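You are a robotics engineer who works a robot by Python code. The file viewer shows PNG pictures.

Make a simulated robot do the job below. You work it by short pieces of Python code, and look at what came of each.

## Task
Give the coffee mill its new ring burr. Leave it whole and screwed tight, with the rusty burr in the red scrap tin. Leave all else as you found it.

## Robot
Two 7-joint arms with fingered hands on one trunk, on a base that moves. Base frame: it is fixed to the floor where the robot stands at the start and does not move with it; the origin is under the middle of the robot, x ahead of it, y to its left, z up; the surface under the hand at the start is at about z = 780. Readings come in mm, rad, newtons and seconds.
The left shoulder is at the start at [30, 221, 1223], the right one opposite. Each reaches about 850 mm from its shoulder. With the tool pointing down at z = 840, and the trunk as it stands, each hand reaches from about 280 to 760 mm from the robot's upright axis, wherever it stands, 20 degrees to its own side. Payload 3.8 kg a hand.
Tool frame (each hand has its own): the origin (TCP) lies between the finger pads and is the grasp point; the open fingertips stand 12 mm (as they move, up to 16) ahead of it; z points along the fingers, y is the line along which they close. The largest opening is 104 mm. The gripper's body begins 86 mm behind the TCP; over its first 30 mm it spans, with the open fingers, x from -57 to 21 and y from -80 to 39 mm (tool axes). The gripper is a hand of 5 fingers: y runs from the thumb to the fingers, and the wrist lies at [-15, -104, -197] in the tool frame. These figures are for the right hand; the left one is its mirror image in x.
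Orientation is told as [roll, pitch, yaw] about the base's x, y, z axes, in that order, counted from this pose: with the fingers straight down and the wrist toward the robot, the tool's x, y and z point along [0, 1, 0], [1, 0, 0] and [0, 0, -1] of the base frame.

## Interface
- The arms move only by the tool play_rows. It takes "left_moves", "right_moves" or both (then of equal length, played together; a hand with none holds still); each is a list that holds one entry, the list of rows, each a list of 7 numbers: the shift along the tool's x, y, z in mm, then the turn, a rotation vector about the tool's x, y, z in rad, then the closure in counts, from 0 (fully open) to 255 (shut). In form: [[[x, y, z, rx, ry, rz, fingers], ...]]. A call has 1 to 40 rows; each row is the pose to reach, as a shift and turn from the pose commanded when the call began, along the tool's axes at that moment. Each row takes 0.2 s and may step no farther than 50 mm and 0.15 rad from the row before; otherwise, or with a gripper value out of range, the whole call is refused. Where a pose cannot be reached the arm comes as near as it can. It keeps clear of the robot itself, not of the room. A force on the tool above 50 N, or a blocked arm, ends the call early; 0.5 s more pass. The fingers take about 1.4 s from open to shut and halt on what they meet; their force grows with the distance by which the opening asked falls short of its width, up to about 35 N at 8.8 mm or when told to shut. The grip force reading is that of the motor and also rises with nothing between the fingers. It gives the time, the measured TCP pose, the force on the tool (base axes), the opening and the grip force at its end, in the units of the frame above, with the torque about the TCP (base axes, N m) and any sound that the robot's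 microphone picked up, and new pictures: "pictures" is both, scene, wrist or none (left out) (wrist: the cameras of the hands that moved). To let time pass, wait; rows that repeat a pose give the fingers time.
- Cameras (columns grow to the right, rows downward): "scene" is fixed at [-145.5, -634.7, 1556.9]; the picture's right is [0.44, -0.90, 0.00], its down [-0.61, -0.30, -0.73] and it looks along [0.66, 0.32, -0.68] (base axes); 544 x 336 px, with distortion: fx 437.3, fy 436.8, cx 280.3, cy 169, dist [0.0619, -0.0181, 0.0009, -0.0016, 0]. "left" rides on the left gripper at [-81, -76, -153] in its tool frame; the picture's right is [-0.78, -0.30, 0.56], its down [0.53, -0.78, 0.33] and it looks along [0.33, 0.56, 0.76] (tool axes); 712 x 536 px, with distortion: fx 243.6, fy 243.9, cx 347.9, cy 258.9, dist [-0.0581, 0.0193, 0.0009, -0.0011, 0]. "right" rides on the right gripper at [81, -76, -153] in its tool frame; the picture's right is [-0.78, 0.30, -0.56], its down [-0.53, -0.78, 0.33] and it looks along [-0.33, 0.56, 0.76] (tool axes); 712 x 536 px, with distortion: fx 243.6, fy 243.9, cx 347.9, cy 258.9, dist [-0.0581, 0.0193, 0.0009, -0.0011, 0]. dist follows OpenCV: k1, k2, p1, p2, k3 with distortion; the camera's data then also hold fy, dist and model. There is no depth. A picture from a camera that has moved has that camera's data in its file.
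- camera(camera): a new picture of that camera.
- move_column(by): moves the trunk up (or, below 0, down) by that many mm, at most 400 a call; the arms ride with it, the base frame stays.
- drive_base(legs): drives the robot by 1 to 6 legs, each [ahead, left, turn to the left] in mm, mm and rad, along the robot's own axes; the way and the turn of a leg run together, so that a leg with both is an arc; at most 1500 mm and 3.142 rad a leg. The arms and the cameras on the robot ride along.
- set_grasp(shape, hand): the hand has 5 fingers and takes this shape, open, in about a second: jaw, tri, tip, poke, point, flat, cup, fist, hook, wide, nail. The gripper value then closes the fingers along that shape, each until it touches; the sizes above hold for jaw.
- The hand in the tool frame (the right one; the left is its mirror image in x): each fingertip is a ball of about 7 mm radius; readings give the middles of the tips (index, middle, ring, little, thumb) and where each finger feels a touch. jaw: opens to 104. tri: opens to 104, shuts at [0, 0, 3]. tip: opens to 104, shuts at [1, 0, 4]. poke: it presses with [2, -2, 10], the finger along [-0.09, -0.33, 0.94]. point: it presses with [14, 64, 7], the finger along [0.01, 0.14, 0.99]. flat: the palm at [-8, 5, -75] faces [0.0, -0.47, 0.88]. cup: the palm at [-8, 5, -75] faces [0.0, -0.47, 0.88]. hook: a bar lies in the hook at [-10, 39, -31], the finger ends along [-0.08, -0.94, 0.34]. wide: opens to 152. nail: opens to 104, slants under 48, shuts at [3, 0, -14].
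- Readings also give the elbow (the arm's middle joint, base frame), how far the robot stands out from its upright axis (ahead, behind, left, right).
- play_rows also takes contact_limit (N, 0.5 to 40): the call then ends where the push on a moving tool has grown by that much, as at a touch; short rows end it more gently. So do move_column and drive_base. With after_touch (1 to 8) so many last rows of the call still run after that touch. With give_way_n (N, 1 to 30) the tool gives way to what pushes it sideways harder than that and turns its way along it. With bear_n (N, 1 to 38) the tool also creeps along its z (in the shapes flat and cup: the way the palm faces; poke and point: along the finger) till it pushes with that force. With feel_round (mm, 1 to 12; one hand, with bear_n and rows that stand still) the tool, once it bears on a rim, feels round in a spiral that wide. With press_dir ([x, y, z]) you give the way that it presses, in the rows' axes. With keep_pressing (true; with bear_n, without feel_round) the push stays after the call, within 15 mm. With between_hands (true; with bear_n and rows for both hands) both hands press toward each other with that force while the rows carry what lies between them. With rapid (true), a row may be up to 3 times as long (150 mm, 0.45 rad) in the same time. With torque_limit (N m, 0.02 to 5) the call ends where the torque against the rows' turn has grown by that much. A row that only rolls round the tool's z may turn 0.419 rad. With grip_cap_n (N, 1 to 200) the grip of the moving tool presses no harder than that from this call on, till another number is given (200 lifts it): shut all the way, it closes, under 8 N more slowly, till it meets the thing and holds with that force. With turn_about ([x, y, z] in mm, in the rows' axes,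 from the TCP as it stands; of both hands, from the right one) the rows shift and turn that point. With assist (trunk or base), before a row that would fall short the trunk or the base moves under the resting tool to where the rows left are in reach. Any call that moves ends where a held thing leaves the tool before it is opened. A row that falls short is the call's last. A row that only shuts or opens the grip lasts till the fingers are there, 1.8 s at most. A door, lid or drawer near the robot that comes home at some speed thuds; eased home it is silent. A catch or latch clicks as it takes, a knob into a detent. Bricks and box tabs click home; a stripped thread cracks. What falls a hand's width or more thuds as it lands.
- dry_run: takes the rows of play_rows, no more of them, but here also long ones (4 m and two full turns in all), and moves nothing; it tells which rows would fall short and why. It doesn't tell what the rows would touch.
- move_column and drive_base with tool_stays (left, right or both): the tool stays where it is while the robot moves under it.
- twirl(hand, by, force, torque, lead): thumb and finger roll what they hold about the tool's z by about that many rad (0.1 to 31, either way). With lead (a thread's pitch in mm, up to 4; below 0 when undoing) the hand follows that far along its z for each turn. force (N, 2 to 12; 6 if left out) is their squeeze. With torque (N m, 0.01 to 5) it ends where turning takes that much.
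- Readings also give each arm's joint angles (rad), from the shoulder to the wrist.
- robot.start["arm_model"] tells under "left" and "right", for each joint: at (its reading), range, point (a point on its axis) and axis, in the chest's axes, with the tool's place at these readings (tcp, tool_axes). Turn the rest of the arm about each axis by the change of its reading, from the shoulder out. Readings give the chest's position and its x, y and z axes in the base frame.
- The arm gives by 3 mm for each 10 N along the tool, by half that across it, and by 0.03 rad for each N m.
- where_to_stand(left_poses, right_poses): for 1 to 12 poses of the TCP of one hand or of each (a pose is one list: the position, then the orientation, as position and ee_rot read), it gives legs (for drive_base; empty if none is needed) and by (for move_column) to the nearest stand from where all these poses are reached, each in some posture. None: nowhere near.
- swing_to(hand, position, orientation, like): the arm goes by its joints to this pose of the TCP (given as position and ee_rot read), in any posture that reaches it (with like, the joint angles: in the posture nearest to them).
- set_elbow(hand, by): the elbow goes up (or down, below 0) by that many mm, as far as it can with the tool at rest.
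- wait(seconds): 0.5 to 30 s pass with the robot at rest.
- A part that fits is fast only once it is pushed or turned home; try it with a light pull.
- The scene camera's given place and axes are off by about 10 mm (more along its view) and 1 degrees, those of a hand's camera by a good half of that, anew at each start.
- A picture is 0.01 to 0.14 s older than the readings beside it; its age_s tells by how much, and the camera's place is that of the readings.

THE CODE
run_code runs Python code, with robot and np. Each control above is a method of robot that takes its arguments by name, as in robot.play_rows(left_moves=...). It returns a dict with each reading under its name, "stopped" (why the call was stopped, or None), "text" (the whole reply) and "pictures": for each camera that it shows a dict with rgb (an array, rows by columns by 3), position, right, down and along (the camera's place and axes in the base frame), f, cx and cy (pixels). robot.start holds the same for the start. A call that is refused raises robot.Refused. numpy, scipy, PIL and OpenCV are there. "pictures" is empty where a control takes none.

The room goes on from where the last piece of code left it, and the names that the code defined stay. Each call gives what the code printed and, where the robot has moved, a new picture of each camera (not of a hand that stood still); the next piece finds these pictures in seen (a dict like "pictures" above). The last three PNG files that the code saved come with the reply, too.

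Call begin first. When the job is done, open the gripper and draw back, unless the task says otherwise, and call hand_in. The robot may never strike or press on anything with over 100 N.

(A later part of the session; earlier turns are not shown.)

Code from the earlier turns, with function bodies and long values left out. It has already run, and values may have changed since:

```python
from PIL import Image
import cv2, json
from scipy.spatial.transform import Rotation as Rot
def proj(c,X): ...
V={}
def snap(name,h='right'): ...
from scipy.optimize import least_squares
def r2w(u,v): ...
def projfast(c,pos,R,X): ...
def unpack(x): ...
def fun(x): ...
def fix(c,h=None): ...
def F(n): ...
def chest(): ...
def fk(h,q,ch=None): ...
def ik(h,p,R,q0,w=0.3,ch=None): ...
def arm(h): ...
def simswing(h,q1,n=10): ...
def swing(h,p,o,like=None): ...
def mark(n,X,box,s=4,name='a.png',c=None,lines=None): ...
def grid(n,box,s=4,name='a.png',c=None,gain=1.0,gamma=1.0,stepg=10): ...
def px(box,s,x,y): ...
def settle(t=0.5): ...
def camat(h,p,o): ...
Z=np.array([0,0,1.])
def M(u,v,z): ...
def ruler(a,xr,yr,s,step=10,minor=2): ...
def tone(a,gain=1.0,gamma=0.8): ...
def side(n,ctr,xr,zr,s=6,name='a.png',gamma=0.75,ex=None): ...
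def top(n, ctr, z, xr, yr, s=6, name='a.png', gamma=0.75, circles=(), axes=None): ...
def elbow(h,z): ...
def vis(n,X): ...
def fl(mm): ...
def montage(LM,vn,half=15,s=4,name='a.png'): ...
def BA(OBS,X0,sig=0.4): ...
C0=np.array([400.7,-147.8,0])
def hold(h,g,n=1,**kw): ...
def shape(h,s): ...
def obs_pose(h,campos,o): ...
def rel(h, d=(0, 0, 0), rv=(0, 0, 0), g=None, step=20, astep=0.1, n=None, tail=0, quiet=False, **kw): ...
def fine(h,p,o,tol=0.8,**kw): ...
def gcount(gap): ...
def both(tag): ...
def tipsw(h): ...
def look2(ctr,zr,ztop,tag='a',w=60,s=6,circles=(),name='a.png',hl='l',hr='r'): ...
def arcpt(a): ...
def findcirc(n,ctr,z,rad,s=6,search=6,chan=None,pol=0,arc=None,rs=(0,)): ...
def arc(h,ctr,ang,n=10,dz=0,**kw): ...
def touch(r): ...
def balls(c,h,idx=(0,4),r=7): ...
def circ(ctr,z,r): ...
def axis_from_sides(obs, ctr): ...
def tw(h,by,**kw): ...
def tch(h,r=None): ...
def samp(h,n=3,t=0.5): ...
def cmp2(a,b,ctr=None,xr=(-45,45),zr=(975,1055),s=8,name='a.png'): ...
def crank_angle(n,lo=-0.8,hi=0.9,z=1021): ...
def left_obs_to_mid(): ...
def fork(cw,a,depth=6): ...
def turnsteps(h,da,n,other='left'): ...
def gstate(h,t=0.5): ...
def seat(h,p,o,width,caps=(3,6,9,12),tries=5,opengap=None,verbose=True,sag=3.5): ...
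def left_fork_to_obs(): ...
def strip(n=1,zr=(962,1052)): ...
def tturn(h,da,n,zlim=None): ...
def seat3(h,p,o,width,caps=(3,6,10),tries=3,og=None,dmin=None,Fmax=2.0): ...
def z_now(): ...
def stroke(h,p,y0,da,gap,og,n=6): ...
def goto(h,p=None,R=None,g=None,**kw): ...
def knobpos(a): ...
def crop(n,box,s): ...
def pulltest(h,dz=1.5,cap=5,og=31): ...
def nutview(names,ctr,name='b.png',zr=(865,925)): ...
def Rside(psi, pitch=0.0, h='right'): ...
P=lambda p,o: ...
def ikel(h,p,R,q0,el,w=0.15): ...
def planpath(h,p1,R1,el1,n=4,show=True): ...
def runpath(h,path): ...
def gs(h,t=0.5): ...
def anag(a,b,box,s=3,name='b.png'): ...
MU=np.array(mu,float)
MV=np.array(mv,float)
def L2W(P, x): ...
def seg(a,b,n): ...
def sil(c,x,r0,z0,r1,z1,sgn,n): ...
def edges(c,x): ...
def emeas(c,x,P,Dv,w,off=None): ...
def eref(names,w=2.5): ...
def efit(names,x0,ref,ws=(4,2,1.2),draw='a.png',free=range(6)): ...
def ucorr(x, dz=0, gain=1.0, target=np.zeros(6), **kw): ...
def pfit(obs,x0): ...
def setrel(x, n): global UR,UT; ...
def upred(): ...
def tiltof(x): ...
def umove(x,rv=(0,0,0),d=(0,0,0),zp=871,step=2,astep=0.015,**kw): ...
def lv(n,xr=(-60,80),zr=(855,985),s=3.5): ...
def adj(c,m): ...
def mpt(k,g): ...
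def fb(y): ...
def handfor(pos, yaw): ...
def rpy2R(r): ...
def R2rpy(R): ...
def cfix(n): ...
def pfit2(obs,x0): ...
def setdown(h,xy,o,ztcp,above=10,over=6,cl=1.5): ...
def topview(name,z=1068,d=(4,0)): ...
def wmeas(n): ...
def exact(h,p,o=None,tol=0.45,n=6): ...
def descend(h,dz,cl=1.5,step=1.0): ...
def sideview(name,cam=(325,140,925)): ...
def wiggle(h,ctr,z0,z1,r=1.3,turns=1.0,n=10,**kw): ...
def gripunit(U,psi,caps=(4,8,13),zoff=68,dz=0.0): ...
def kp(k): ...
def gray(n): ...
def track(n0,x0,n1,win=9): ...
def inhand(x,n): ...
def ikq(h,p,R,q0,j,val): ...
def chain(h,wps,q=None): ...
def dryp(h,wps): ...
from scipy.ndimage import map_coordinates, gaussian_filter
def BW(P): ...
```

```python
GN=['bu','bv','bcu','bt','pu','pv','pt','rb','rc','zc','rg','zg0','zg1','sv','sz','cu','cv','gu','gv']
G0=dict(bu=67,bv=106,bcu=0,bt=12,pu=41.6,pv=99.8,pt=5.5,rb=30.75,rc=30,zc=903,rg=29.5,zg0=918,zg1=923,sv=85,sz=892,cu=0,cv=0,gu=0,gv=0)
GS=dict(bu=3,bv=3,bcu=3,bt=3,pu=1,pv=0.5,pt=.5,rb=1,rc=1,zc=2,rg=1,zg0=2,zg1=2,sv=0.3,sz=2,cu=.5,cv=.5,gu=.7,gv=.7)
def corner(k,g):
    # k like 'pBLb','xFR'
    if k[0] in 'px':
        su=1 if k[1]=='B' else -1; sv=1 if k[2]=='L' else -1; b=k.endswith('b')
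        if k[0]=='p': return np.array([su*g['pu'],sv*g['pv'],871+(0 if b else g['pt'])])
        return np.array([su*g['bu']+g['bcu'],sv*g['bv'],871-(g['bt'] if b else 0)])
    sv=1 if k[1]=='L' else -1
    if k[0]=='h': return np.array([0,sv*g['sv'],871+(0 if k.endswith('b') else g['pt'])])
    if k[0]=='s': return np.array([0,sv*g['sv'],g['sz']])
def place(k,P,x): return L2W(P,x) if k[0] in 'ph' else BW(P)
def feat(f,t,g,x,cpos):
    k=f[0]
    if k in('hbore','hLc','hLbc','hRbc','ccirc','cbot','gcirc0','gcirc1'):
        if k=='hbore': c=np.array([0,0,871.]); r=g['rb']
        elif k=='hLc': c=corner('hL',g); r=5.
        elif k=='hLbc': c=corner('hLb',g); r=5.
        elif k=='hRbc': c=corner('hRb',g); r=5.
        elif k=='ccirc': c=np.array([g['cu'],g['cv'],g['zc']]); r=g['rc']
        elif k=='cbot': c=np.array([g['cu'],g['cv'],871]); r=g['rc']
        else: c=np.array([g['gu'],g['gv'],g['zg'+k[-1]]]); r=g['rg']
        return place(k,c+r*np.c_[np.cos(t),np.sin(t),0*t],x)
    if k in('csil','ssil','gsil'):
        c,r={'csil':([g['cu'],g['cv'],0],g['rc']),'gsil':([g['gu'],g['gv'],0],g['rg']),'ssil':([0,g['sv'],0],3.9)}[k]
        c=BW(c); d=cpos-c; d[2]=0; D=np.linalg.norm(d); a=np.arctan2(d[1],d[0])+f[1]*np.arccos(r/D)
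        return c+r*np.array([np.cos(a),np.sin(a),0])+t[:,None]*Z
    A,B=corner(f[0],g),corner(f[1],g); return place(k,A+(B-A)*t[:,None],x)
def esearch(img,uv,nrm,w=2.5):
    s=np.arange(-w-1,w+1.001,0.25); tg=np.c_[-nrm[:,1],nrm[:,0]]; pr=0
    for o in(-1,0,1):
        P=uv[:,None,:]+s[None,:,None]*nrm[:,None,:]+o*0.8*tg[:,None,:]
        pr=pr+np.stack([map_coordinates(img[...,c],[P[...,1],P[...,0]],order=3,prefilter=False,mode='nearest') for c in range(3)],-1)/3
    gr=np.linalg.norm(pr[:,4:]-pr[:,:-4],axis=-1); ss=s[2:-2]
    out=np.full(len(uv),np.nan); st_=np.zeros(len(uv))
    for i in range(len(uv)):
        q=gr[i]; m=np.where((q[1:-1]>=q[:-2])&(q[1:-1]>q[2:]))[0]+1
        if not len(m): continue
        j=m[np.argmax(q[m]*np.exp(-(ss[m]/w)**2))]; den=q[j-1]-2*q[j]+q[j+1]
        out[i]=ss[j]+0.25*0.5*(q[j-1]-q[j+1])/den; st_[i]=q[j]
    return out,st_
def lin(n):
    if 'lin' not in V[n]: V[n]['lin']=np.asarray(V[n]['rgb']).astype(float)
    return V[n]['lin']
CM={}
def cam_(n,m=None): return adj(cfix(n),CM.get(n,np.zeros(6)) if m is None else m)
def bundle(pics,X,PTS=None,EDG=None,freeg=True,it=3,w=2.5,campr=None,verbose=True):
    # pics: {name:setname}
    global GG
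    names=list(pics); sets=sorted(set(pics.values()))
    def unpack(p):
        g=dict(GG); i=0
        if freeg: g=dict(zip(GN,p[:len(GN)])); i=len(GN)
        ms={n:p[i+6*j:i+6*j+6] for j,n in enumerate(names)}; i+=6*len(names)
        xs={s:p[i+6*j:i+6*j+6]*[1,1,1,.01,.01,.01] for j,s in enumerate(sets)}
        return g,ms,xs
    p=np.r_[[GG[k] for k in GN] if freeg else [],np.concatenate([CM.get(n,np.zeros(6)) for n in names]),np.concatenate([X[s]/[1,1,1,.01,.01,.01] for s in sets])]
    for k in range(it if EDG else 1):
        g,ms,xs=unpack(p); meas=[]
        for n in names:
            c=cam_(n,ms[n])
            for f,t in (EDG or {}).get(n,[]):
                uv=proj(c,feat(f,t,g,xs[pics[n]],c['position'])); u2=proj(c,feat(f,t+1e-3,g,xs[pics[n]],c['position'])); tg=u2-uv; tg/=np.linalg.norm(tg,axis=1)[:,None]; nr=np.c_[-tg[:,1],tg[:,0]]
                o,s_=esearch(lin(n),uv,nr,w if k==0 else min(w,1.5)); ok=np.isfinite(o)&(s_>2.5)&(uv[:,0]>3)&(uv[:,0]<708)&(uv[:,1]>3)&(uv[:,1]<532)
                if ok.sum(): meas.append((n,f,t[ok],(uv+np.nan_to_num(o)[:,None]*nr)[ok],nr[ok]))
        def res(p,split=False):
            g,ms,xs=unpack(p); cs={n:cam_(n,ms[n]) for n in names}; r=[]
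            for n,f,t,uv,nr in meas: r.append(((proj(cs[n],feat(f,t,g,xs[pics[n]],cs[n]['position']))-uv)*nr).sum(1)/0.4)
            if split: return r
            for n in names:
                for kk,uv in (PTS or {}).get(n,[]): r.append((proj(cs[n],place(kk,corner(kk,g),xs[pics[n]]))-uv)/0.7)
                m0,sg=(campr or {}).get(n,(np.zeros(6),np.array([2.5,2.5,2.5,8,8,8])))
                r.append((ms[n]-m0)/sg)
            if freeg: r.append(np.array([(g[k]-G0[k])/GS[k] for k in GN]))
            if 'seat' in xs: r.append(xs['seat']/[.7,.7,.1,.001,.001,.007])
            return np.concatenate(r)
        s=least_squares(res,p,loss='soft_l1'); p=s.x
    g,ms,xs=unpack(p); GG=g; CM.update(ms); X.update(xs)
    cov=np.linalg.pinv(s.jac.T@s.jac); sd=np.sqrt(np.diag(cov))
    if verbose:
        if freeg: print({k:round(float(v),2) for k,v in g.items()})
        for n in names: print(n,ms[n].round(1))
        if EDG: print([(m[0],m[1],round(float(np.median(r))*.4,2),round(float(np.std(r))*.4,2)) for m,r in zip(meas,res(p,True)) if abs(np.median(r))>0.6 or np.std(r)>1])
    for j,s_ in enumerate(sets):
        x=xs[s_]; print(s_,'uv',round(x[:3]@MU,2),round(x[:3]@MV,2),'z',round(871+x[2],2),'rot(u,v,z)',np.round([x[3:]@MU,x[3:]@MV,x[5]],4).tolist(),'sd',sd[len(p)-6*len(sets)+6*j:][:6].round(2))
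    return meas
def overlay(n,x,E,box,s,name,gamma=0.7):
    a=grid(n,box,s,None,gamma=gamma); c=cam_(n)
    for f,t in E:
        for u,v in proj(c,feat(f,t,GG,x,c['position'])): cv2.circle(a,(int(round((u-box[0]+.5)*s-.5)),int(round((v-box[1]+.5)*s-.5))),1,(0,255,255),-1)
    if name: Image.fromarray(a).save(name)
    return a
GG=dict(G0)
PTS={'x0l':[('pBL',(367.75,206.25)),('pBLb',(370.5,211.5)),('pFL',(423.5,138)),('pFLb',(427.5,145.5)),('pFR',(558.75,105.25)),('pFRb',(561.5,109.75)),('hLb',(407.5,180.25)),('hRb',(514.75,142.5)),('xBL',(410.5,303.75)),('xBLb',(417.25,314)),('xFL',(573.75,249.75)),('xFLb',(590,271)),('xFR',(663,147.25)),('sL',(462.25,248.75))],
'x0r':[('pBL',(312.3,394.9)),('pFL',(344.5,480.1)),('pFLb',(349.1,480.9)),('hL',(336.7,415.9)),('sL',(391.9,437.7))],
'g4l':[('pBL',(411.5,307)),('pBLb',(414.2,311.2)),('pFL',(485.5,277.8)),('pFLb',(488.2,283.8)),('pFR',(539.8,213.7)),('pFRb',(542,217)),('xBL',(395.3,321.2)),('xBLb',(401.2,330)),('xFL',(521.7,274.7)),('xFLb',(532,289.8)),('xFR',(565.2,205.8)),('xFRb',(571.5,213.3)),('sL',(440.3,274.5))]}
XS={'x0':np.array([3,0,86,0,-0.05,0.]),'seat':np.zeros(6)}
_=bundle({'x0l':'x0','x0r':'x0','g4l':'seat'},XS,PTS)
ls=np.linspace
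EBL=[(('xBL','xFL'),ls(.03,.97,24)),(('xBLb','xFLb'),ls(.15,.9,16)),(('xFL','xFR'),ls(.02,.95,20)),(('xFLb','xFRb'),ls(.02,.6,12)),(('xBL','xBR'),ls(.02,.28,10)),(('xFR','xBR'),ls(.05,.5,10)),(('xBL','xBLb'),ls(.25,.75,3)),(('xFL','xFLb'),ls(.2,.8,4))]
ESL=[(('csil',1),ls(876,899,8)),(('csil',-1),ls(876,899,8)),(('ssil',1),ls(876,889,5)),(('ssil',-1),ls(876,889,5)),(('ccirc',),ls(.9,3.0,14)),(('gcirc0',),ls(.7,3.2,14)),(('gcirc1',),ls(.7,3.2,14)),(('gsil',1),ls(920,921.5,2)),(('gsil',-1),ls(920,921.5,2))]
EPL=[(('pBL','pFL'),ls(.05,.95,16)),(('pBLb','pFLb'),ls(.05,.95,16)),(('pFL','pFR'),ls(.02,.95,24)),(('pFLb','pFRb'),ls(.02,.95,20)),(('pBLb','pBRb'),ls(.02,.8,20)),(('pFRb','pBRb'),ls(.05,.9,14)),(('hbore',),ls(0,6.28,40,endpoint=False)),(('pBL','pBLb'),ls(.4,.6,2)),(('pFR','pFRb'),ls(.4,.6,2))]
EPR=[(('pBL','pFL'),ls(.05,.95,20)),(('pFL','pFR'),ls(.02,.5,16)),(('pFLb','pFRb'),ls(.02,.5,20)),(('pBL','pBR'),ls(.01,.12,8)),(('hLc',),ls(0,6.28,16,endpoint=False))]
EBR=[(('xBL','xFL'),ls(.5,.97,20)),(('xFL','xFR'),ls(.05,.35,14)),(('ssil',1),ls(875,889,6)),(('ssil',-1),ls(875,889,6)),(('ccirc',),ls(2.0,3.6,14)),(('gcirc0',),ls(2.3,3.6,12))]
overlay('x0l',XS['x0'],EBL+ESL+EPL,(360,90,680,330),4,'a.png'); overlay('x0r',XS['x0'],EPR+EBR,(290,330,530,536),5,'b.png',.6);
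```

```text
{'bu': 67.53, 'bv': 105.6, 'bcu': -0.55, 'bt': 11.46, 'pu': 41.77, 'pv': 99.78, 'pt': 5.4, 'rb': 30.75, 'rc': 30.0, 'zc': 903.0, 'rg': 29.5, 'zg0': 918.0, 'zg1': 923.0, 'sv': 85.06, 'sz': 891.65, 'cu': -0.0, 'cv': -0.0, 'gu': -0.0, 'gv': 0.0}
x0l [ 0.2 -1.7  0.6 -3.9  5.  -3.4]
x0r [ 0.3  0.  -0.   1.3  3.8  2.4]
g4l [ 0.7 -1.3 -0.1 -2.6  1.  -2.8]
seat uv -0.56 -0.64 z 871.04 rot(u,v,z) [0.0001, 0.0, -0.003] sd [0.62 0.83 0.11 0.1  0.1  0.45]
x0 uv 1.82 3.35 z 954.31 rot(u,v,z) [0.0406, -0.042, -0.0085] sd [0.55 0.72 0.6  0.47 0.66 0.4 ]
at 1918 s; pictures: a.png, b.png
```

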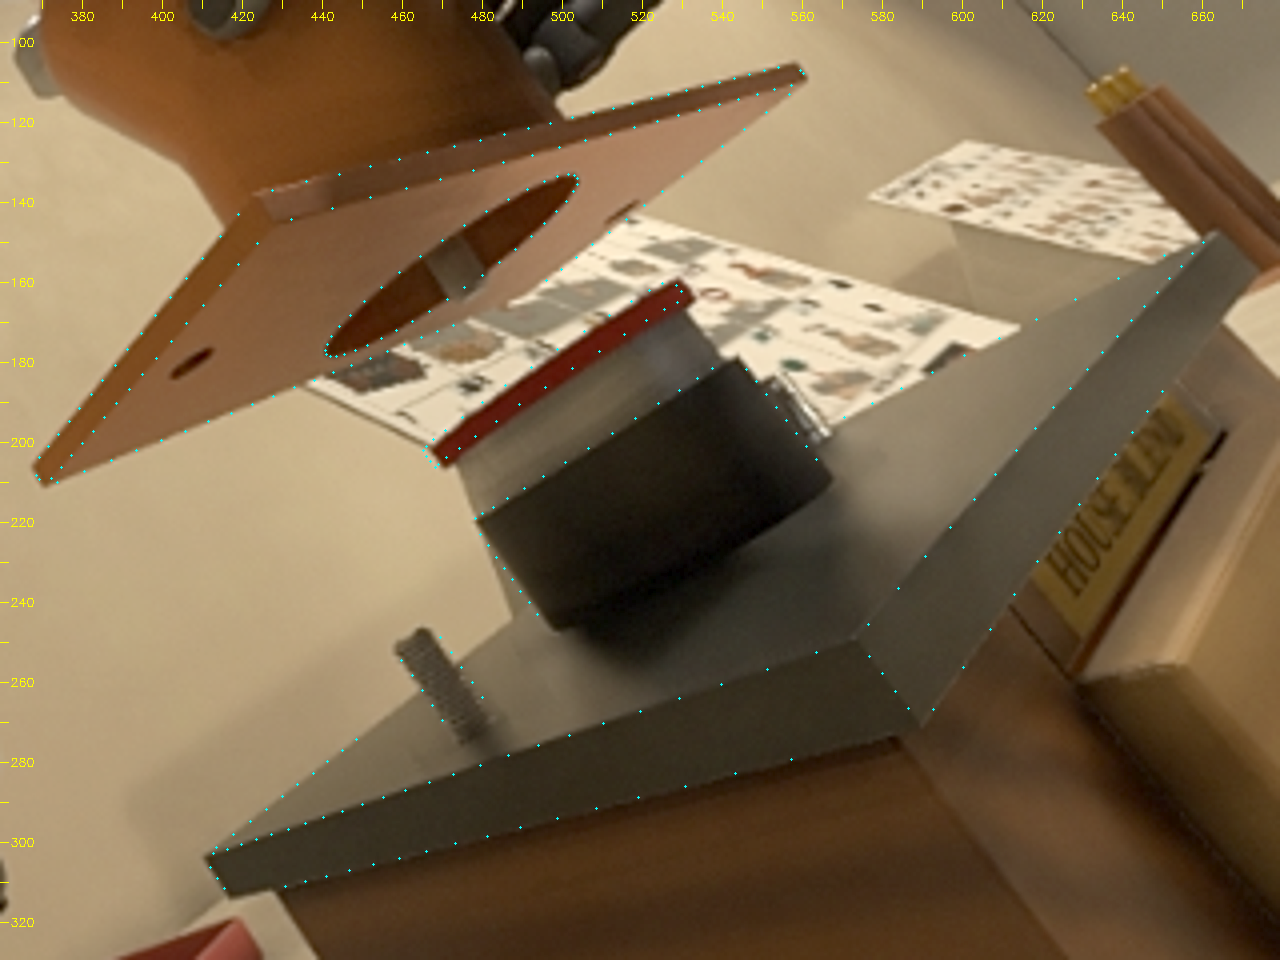

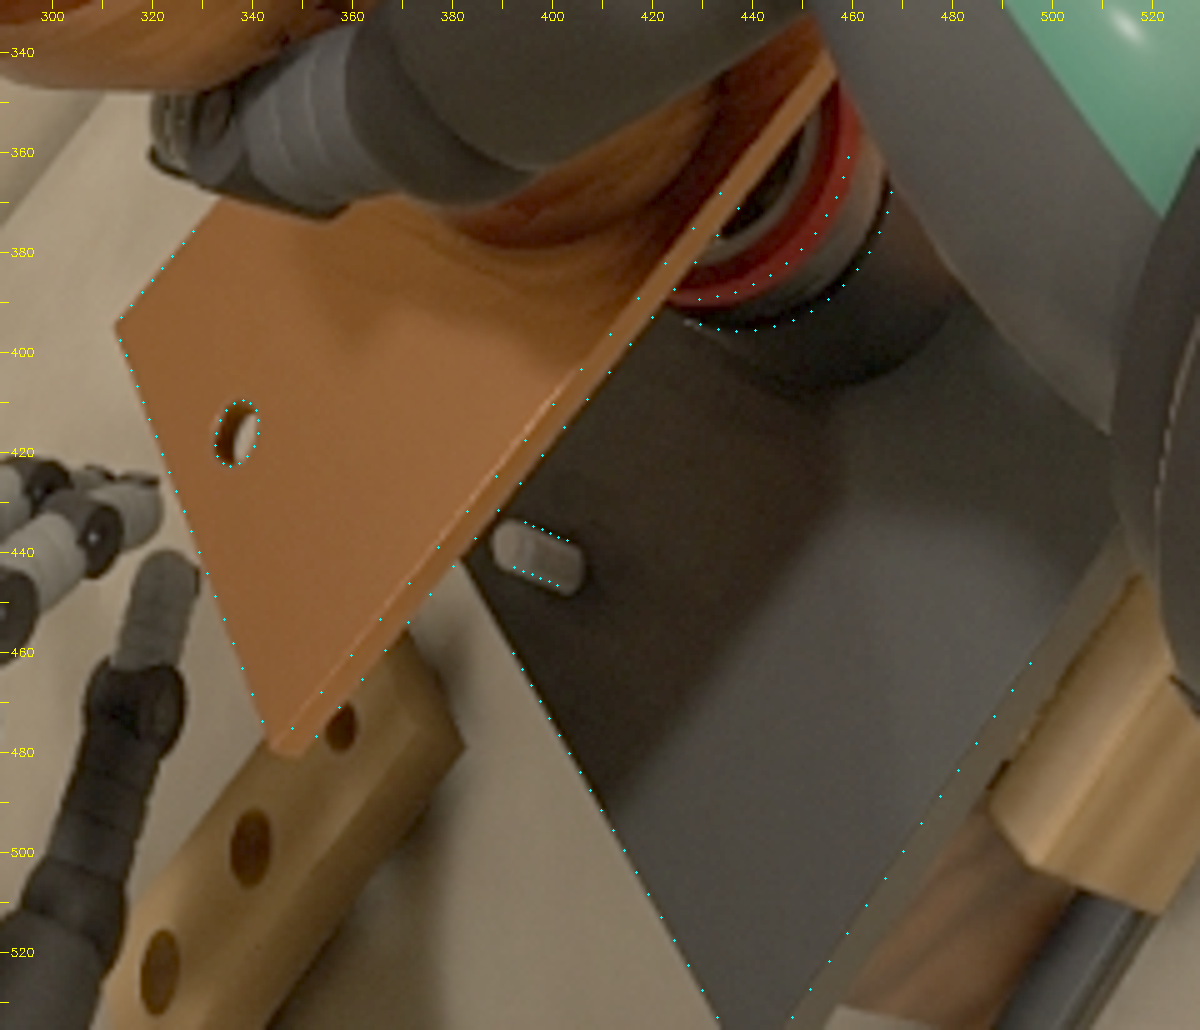

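```python
EG4=[(('xBL','xFL'),ls(.03,.97,24)),(('xBLb','xFLb'),ls(.15,.9,16)),(('xFL','xFR'),ls(.02,.95,20)),(('xFLb','xFRb'),ls(.02,.6,12)),(('xBL','xBR'),ls(.02,.1,5)),(('xBL','xBLb'),ls(.25,.75,3)),(('xFL','xFLb'),ls(.2,.8,4)),(('pBL','pFL'),ls(.05,.95,16)),(('pBLb','pFLb'),ls(.05,.95,16)),(('pFLb','pFRb'),ls(.02,.95,20)),(('pBL','pBR'),ls(.02,.2,8)),(('ssil',1),ls(880,889,4)),(('ssil',-1),ls(880,889,4))]
EBR=[(('xBL','xFL'),ls(.5,.97,20)),(('xFL','xFR'),ls(.05,.35,14)),(('ssil',1),ls(875,889,6)),(('ssil',-1),ls(875,889,6)),(('gcirc0',),ls(2.3,3.6,12))]
GG['gu']=-1.5; GG['rg']=29.0; GS['gu']=GS['gv']=1.5; GS['bcu']=0.5
EDG={'x0l':EBL+ESL+EPL,'x0r':EPR+EBR,'g4l':EG4}
m=bundle({'x0l':'x0','x0r':'x0','g4l':'seat'},XS,PTS,EDG,it=4,w=2)
overlay('x0l',XS['x0'],EBL+ESL+EPL,(360,90,680,330),4,'a.png'); overlay('x0r',XS['x0'],EPR+EBR,(290,330,530,536),5,'b.png',.6);
```

```text
{'bu': 68.05, 'bv': 105.31, 'bcu': -0.3, 'bt': 11.94, 'pu': 42.1, 'pv': 100.11, 'pt': 5.78, 'rb': 30.72, 'rc': 29.84, 'zc': 902.59, 'rg': 29.48, 'zg0': 916.41, 'zg1': 922.5, 'sv': 85.11, 'sz': 891.6, 'cu': -0.48, 'cv': -0.21, 'gu': -1.09, 'gv': -1.01}
x0l [ 1.  -1.5  0.2 -3.4  1.5 -4.2]
x0r [ 1.5 -0.8 -1.5  3.7  1.4  4.9]
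g4l [ 0.2 -1.7 -0.3 -4.3  2.9 -4. ]
[('x0l', ('csil', 1), -0.1, 1.11), ('x0l', ('ssil', 1), 1.01, 0.27), ('x0l', ('ssil', -1), -0.42, 0.33), ('x0l', ('pBLb', 'pBRb'), 0.08, 0.44), ('x0r', ('hLc',), 0.3, 0.18), ('x0r', ('xFL', 'xFR'), -0.13, 0.47), ('g4l', ('xFL', 'xFR'), -0.09, 0.45), ('g4l', ('pBLb', 'pFLb'), -0.15, 0.72), ('g4l', ('pFLb', 'pFRb'), 0.02, 0.42), ('g4l', ('pBL', 'pBR'), 0.26, 0.49), ('g4l', ('ssil', 1), 0.74, 0.39), ('g4l', ('ssil', -1), -0.36, 0.18)]
seat uv -0.66 -1.07 z 871.07 rot(u,v,z) [0.0006, -0.0009, -0.0048] sd [0.32 0.66 0.12 0.1  0.14 0.31]
x0 uv 2.14 2.74 z 954.46 rot(u,v,z) [0.0376, -0.0463, -0.0058] sd [0.23 0.35 0.29 0.12 0.16 0.19]
at 1918 s; pictures: a.png, b.png
```

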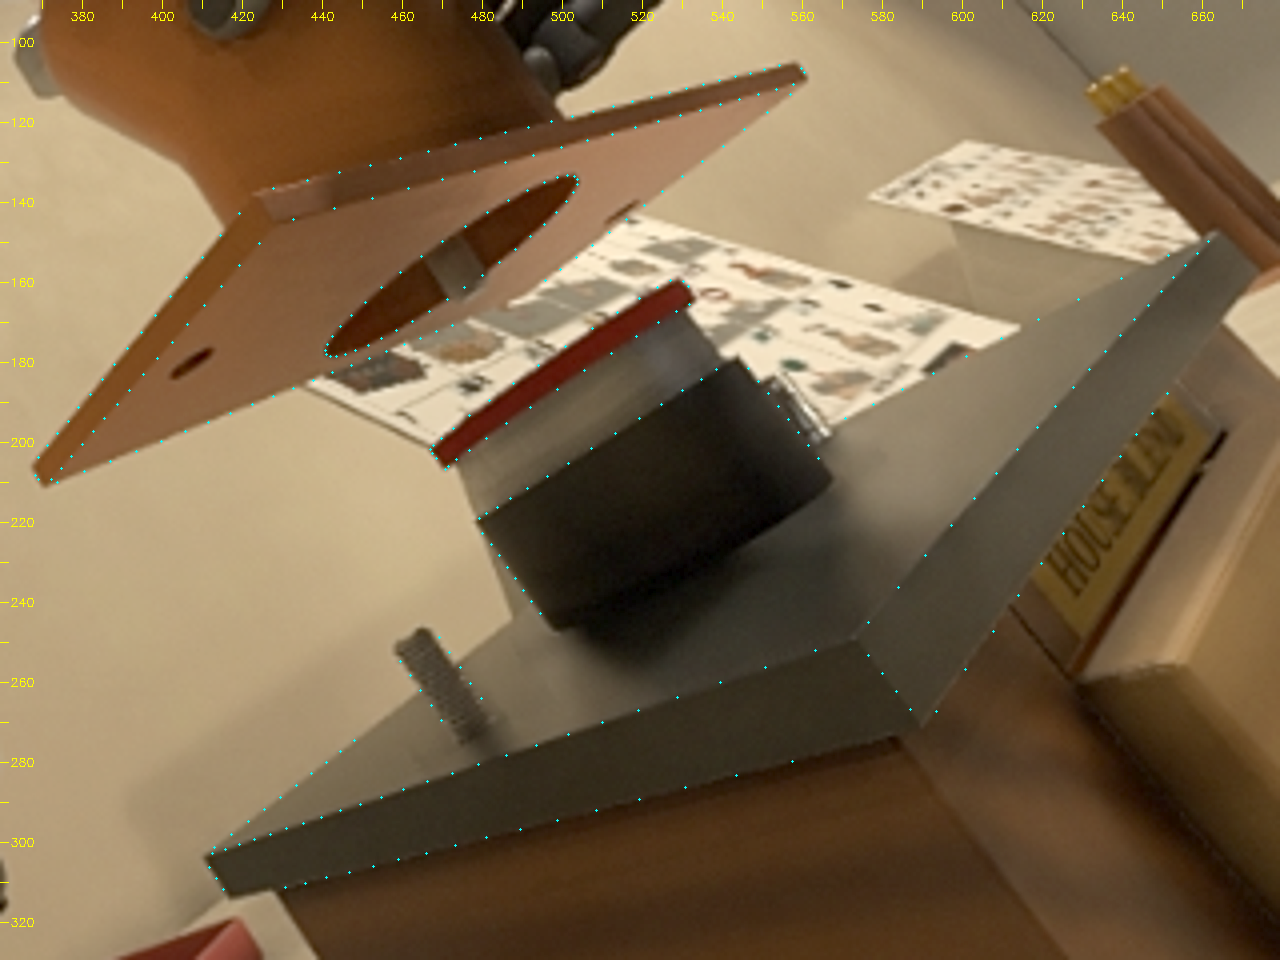

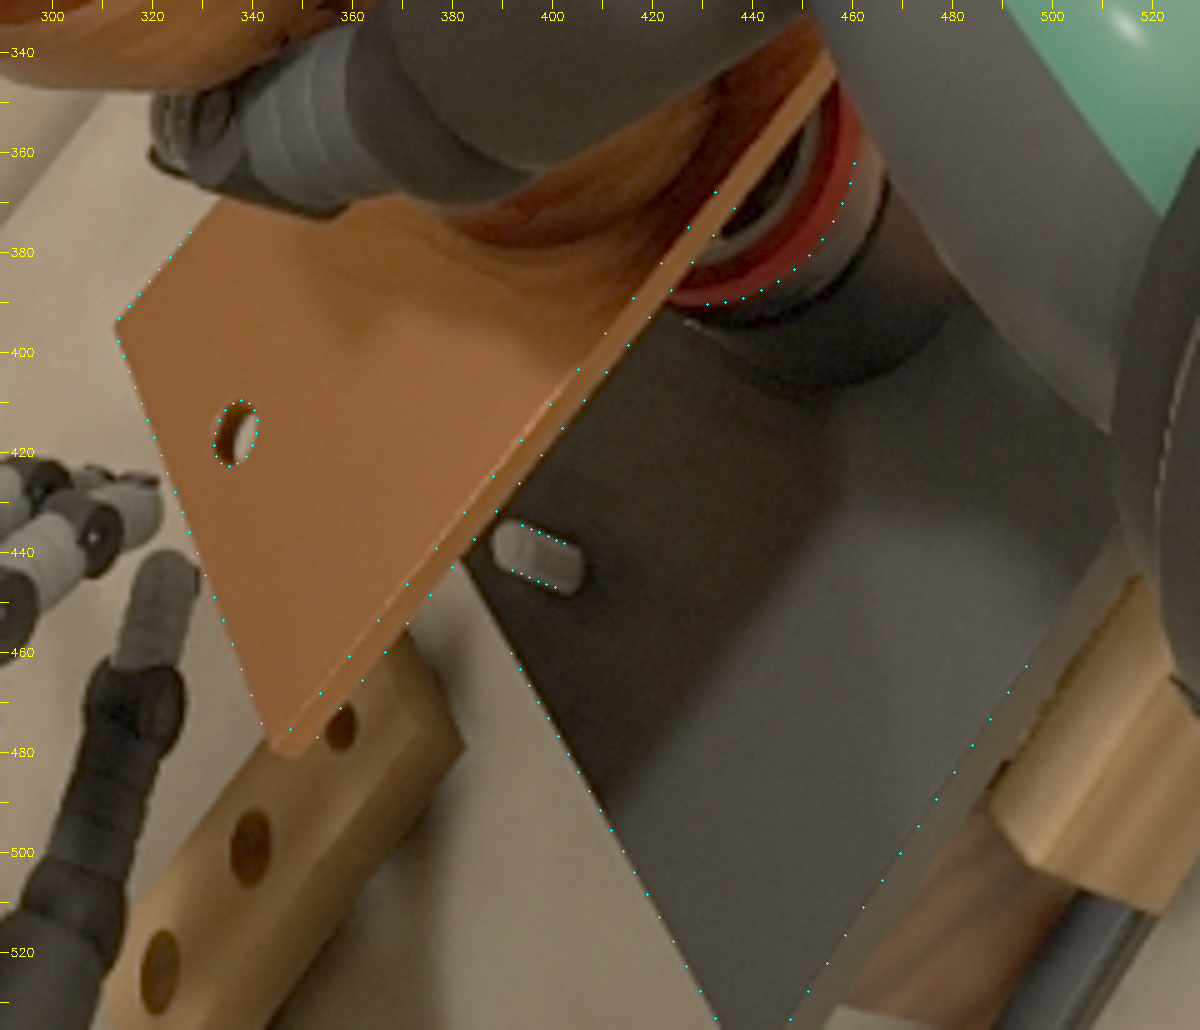

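```python
def W2L(P,x):
    Q=(np.array(P,float)-np.array([C0[0],C0[1],871])-x[:3])@Rot.from_rotvec(x[3:]).as_matrix()
    return np.stack([Q@MU,Q@MV,Q[...,2]+871],-1)
def occluded(P,cpos,x,g):
    t=np.linspace(0.004,0.9,260); S=P[:,None,:]+(cpos-P)[:,None,:]*t[None,:,None]
    L=W2L(S,x); B=W2L(S,np.zeros(6)); e=0.15
    o=(abs(L[...,0])<g['pu']-e)&(abs(L[...,1])<g['pv']-e)&(L[...,2]>871+e)&(L[...,2]<871+g['pt']-e)&(np.hypot(L[...,0],L[...,1])>g['rb']+1.5)
    o|=(np.hypot(L[...,0],L[...,1])<36)&(L[...,2]>871+g['pt'])&(L[...,2]<975)
    o|=(np.hypot(B[...,0]-g['cu'],B[...,1]-g['cv'])<28.3)&(B[...,2]<922)&(B[...,2]>871)
    o|=(abs(B[...,0]-g['bcu'])<g['bu']-e)&(abs(B[...,1])<g['bv']-e)&(B[...,2]<871-e)&(B[...,2]>860)
    return o.any(1)
HMASK=np.array([(0,0),(712,0),(712,536),(530,536),(508,420),(475,386),(449,338),(425,352),(398,369),(360,377),(316,367),(0,367)],np.float32)
def visE(n,x,E):
    c=cam_(n); out=[]
    for f,t in E:
        P=feat(f,t,GG,x,c['position']); ok=~occluded(P,c['position'],x,GG)
        uv=proj(c,P); ok&=(uv[:,0]>4)&(uv[:,0]<707)&(uv[:,1]>4)&(uv[:,1]<531)
        if V[n]['hand']=='right': ok&=np.array([cv2.pointPolygonTest(HMASK,(float(a),float(b)),False)<0 for a,b in uv])
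        if ok.sum()>=2: out.append((f,t[ok]))
    return out
def edges_for(n,x):
    c=cam_(n)
    if V[n]['hand']=='left':
        dz=W2L(c['position'],x)[2]-871
        E=EBL+ESL[:4]+[EPL[i] for i in(0,1,2,3,7,8)]
        if dz<-9: E+=[EPL[i] for i in(4,5,6)]
        if dz>16: E+=[(('pBL','pBR'),ls(.02,.3,10)),(('pFR','pBR'),ls(.05,.5,8))]
        if x[2]>55: E+=ESL[4:]
        elif x[2]>35: E+=ESL[4:5]
    else: E=EPR+EBR+[(('xBL','xFL'),ls(.05,.5,14))]
    return visE(n,x,E)
LASTM=['x0']
def fitm(tag,x=None,w=3.5,pic=True):
    pv=LASTM[0]
    for s in 'lr': CM[tag+s]=CM[pv+s].copy()
    XS[tag]=upred() if x is None else np.array(x,float)
    pr={tag+'l':(CM['x0l'],np.array([.7,.7,.7,3,3,3])),tag+'r':(CM['x0r'],np.array([1.,1,1,4,4,4]))}
    for ww,it in((w,2),(1.5,1)):
        E={tag+s:edges_for(tag+s,XS[tag]) for s in 'lr'}
        bundle({tag+'l':tag,tag+'r':tag},XS,None,E,freeg=False,it=it,w=ww,campr=pr,verbose=(ww==1.5))
    setrel(XS[tag],tag+'r'); LASTM[0]=tag
    if pic:
        overlay(tag+'l',XS[tag],E[tag+'l'],(360,90,680,330),4,'a.png'); overlay(tag+'r',XS[tag],E[tag+'r'],(270,320,530,536),4,'b.png',.6)
    return XS[tag]
def xt(u,v,z,yaw=-0.002): return np.r_[u*MU+v*MV+(z-871)*Z,0,0,yaw]
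def uto(x,xg,step=2.5,astep=0.015,**kw):
    dR=Rot.from_rotvec(xg[3:])*Rot.from_rotvec(x[3:]).inv()
    return umove(x,dR.as_rotvec(),xg[:3]-x[:3],step=step,astep=astep,**kw)
setrel(XS['x0'],'x0r')
x=XS['x0'].copy()
print(upred()-x)
r=uto(x,xt(-0.8,-0.6,937),step=2.5,astep=0.01); print(r['stopped'])
F0=gs('right'); both('x1'); x=fitm('x1')
```

```text
[ 0. -0.  0. -0.  0.  0.]
None
right p [404.2, -150.3, 1008.1] o [1.385, -0.028, -1.202] F [0.21, -0.14, -12.05] M [-0.01, -0.05, -0.03] gap 66.4 gf 12.7 T [[6.1, 37.4, 4.5], [-10.8, 29.6, 3.3], [-27.2, 30.2, -0.3], None, [0.3, -41.6, -2.0]]
x1 uv 0.18 -0.65 z 937.36 rot(u,v,z) [-0.0039, -0.0078, -0.0029] sd [0.13 0.2  0.08 0.09 0.13 0.17]
x1l [ 1.1 -1.6  0.1 -3.2  0.9 -4. ]
x1r [ 1.4 -0.3 -0.5  4.5 -2.1  6.7]
[('x1l', ('csil', 1), -0.07, 1.16), ('x1l', ('ssil', 1), 0.97, 0.25), ('x1l', ('ssil', -1), -0.4, 0.38), ('x1l', ('pBLb', 'pFLb'), -0.07, 0.45), ('x1l', ('hbore',), -0.02, 0.47), ('x1r', ('pFL', 'pFR'), -0.06, 0.41), ('x1r', ('hLc',), 0.28, 0.5), ('x1r', ('gcirc0',), -0.02, 0.64)]
x1 uv 0.12 -0.68 z 937.35 rot(u,v,z) [-0.0039, -0.0079, -0.0032] sd [0.11 0.19 0.07 0.09 0.13 0.17]
at 1920 s; pictures: scene, right, a.png, b.png
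```

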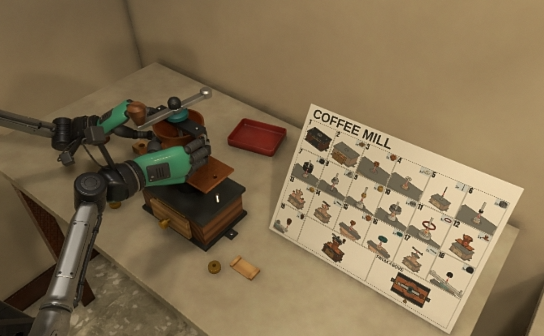

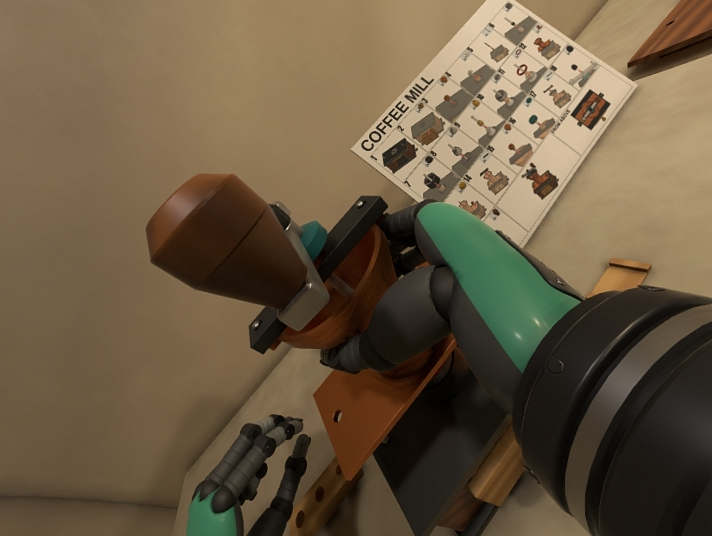

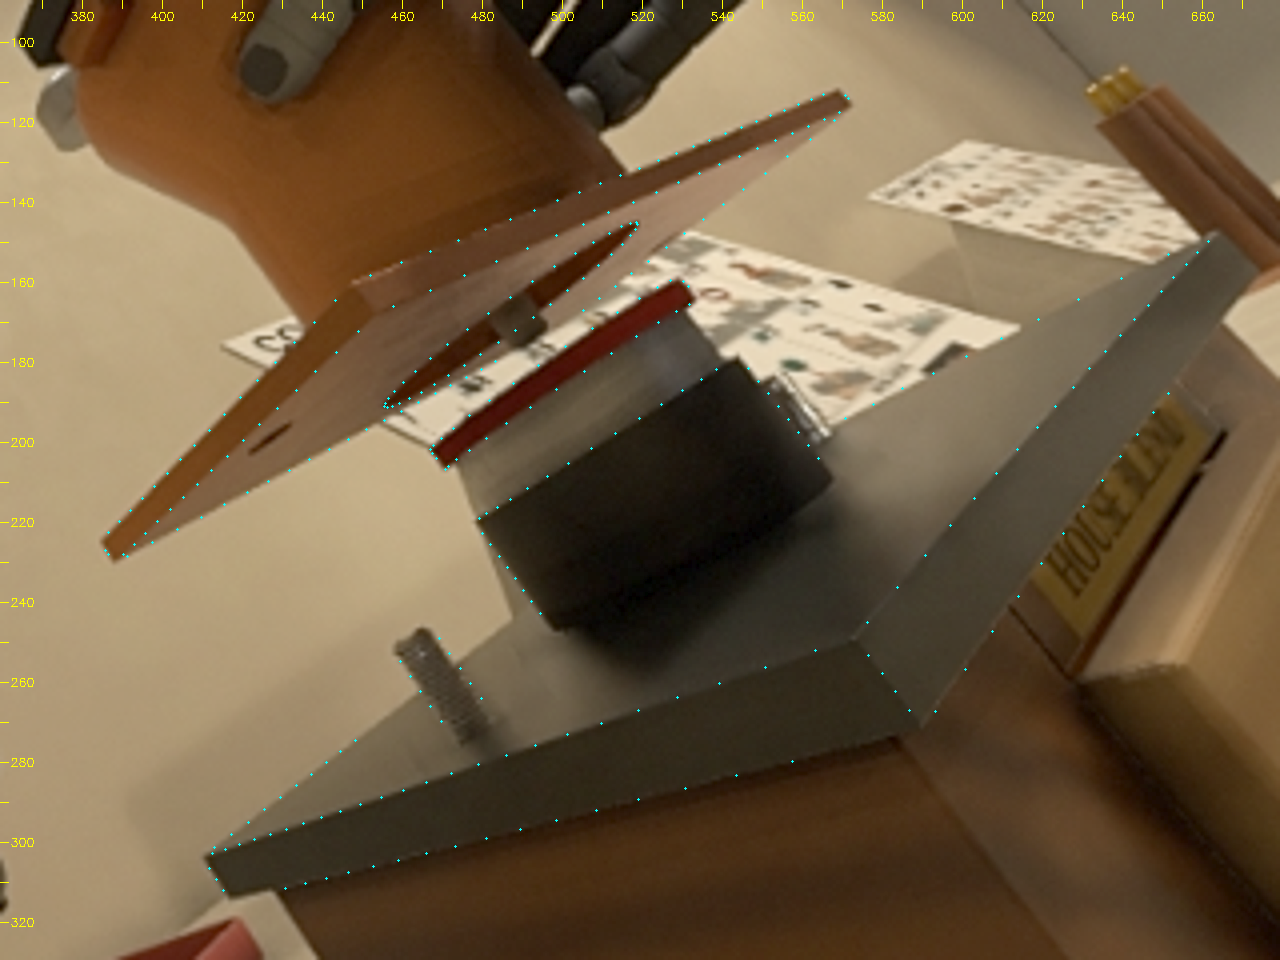

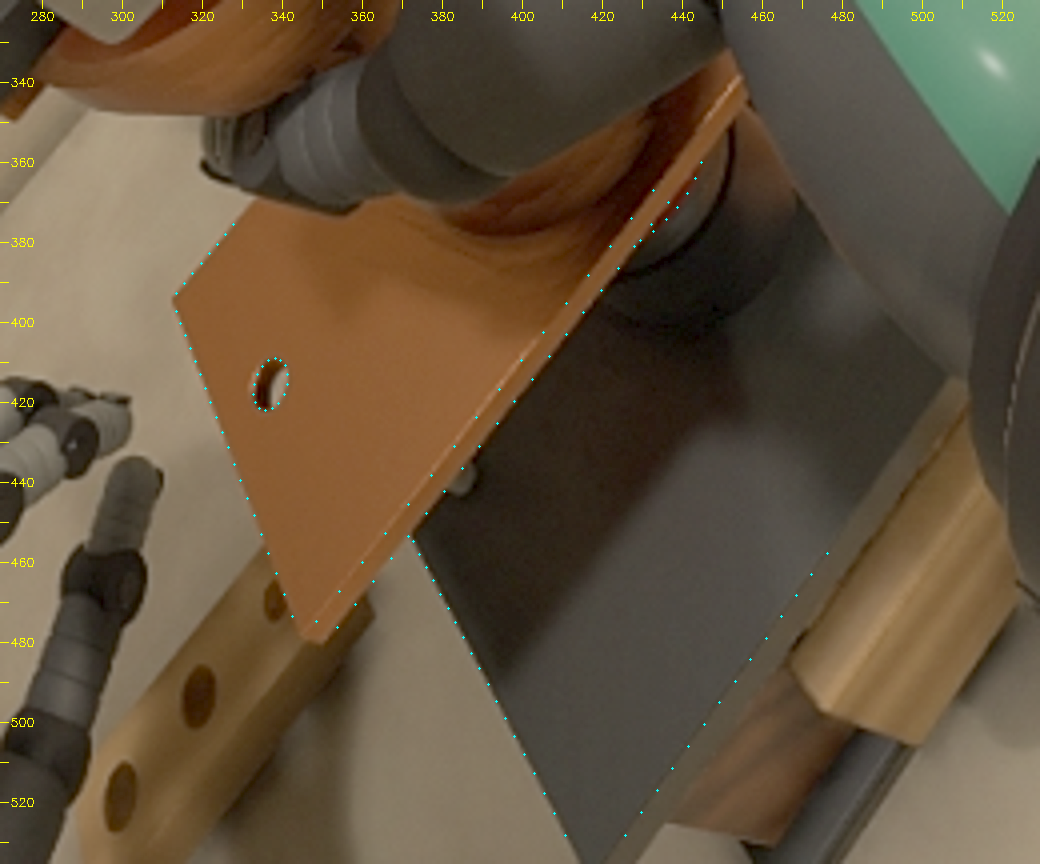

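```python
r=uto(x,xt(-1.0,-0.9,926.5),step=2.0,astep=0.005); print(r['stopped'])
F1=gs('right'); both('x2'); x=fitm('x2')
```

```text
None
right p [403.6, -150.6, 997.8] o [1.385, -0.019, -1.201] F [0.0, -0.41, -11.92] M [-0.05, -0.06, 0.03] gap 64.9 gf 13.3 T [[5.9, 37.4, 4.6], [-10.4, 30.2, 3.3], [-28.2, 30.6, -1.0], None, [0.6, -41.1, -0.6]]
x2 uv -0.39 -0.41 z 927.1 rot(u,v,z) [0.0098, -0.0019, -0.0009] sd [0.14 0.2  0.07 0.09 0.14 0.18]
x2l [ 1.1 -1.6  0.1 -3.4  0.9 -4. ]
x2r [ 1.7 -0.3 -1.4  1.7 -2.2  4.6]
[('x2l', ('csil', 1), -0.05, 1.01), ('x2l', ('ssil', 1), 0.99, 0.28), ('x2l', ('ssil', -1), -0.43, 0.28), ('x2l', ('pFRb', 'pBRb'), -0.01, 0.4), ('x2l', ('hbore',), -0.06, 0.55), ('x2r', ('hLc',), 0.36, 0.41)]
x2 uv -0.38 -0.42 z 927.11 rot(u,v,z) [0.0099, -0.0015, -0.0017] sd [0.13 0.19 0.07 0.09 0.14 0.18]
at 1922 s; pictures: scene, right, a.png, b.png
```

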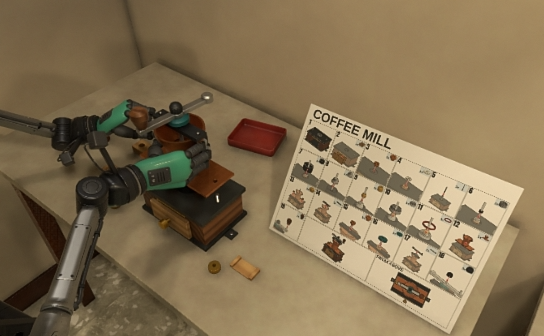

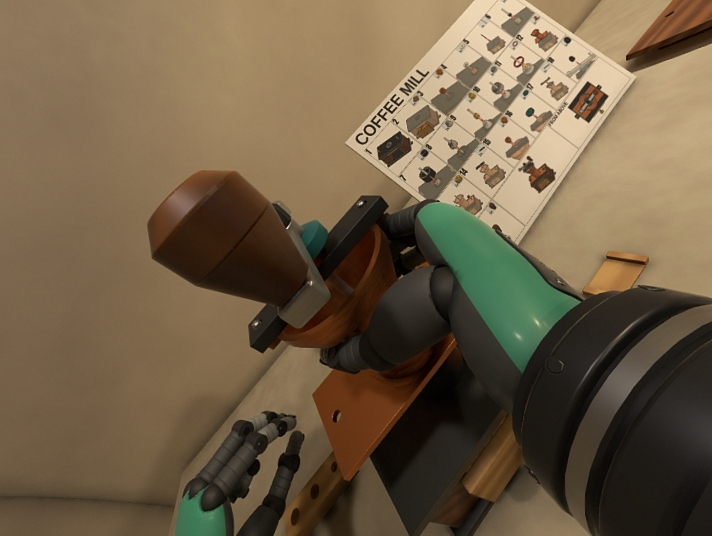

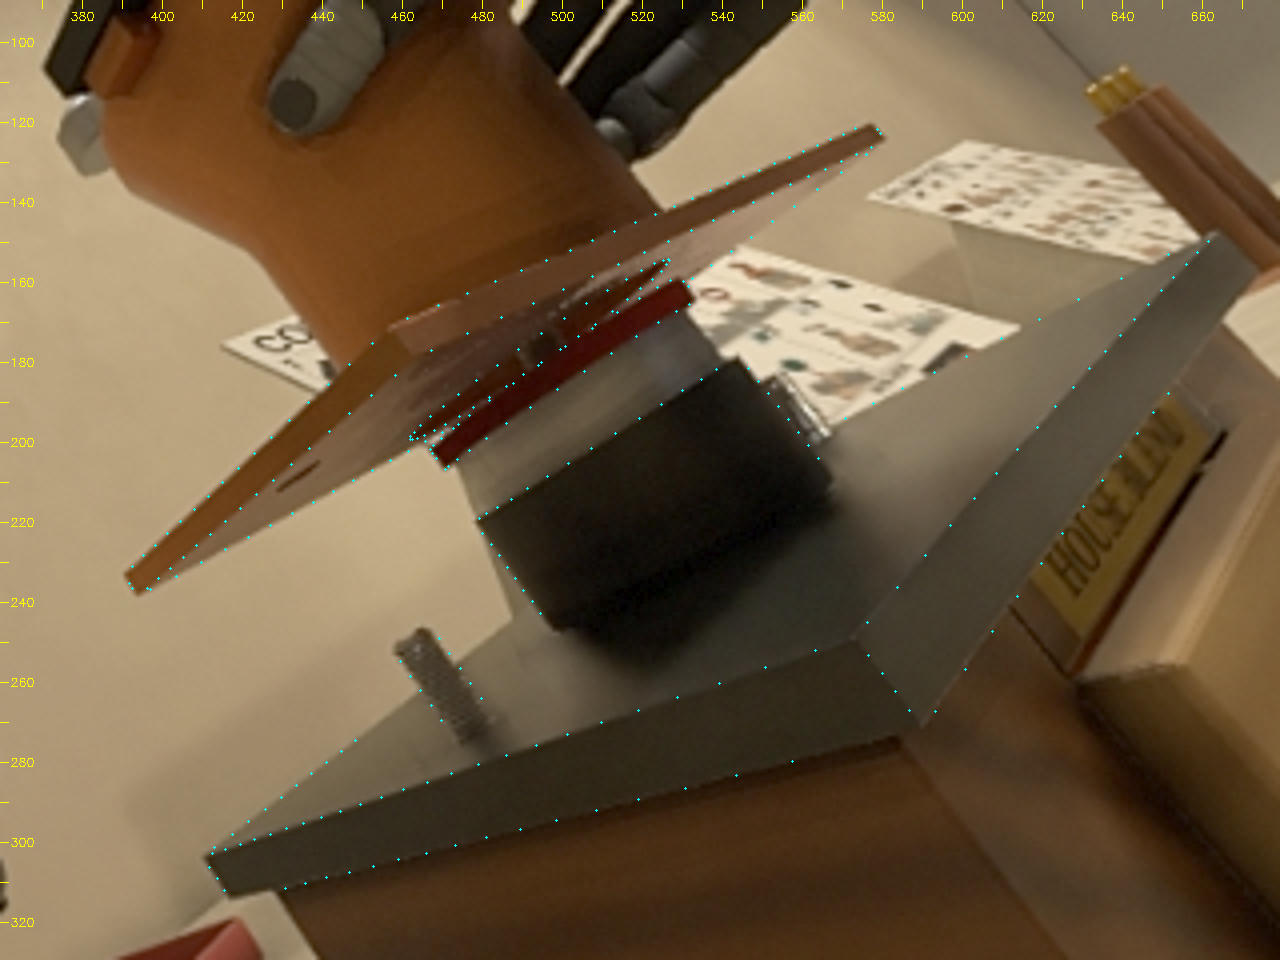

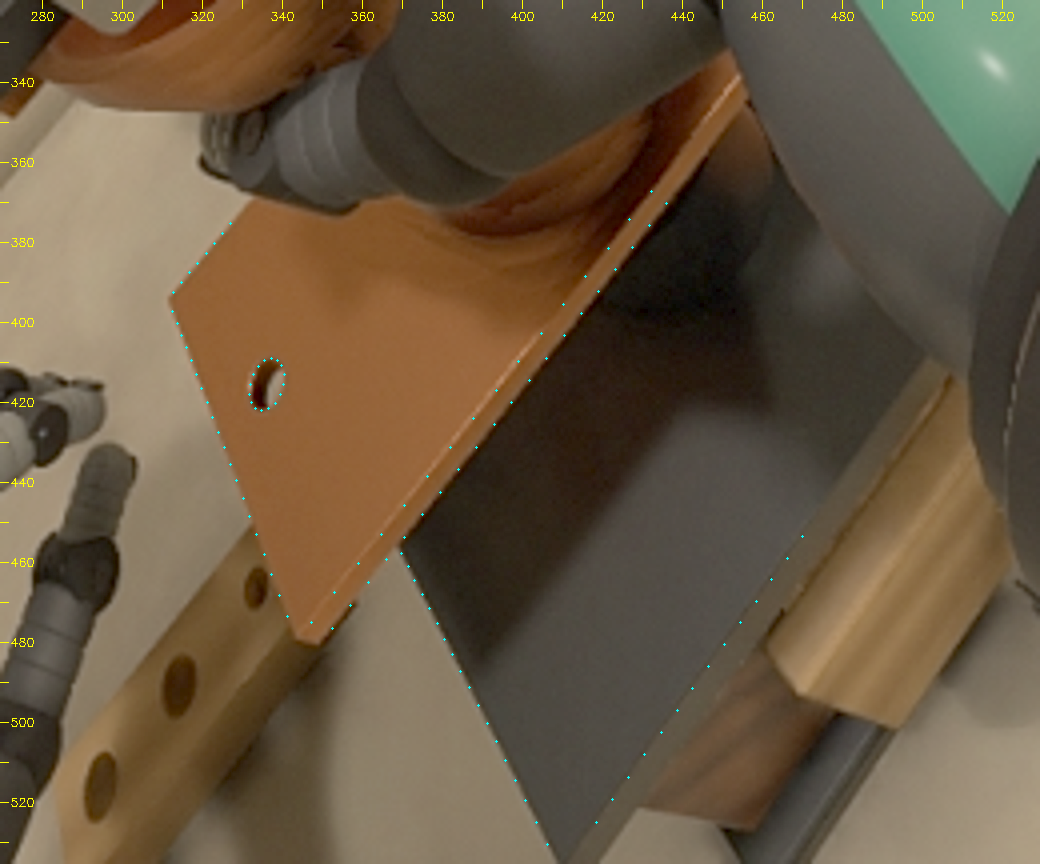

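```python
r=uto(x,xt(-1.2,-1.0,924.5),step=1.0,astep=0.004); print(r['stopped'])
F1=gs('right'); both('x3'); x=fitm('x3',pic=False)
e=np.hypot(x[:3]@MU-GG['gu'],x[:3]@MV-GG['gv']); print('err',e)
if e<0.9:
    r=rel('right',-((871+x[2])-919.5)*Z,step=0.7,quiet=True,contact_limit=1.5); print(r['stopped'])
    F1=gs('right'); both('x4'); x=fitm('x4')
```

```text
None
right p [404.2, -150.4, 994.8] o [1.377, -0.028, -1.203] F [0.05, -0.01, -11.86] M [-0.01, -0.05, 0.0] gap 64.9 gf 12.6 T [[6.6, 36.0, 3.5], [-10.4, 29.3, 2.7], [-28.0, 29.8, 0.5], None, [1.0, -41.8, -0.4]]
x3 uv -1.56 -1.14 z 924.18 rot(u,v,z) [-0.0028, 0.0014, -0.0018] sd [0.14 0.18 0.09 0.09 0.14 0.17]
x3l [ 1.1 -1.6  0.1 -3.6  0.9 -3.8]
x3r [ 2.7 -0.6 -0.6  4.5  0.3  3.9]
[('x3l', ('csil', 1), -0.01, 1.02), ('x3l', ('ssil', 1), 1.01, 0.3), ('x3l', ('ssil', -1), -0.36, 0.38), ('x3l', ('pBLb', 'pFLb'), -0.07, 0.44), ('x3l', ('hbore',), 0.01, 0.94), ('x3r', ('hLc',), 0.36, 0.22)]
x3 uv -1.53 -1.12 z 924.2 rot(u,v,z) [-0.003, 0.0014, -0.0014] sd [0.14 0.18 0.09 0.09 0.14 0.18]
err 0.45143377950474
None
right p [404.5, -149.6, 990.4] o [1.377, -0.028, -1.203] F [-0.18, 0.13, -11.87] M [-0.05, -0.04, -0.01] gap 65.5 gf 13.1 T [[5.8, 37.6, 4.0], [-11.4, 29.2, 2.8], [-27.6, 30.2, 0.6], None, [0.2, -42.5, -2.2]]
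x4 uv -1.16 -0.95 z 919.61 rot(u,v,z) [-0.0047, -0.0015, -0.0025] sd [0.14 0.18 0.09 0.09 0.14 0.18]
x4l [ 1.  -1.6  0.1 -3.5  1.6 -3.9]
x4r [ 1.3 -0.4 -1.3  1.6 -0.   4.9]
[('x4l', ('csil', 1), -0.07, 0.98), ('x4l', ('ssil', 1), 1.04, 0.3), ('x4l', ('ssil', -1), -0.36, 0.28), ('x4l', ('pBLb', 'pFLb'), -0.15, 0.43), ('x4l', ('pFRb', 'pBRb'), -0.02, 0.61), ('x4l', ('hbore',), -0.06, 0.59), ('x4r', ('hLc',), 0.3, 0.22), ('x4r', ('xFL', 'xFR'), -0.02, 0.43)]
x4 uv -1.21 -0.97 z 919.61 rot(u,v,z) [-0.0047, -0.001, -0.0027] sd [0.15 0.18 0.09 0.09 0.14 0.18]
at 1926 s; pictures: scene, right, a.png, b.png
```

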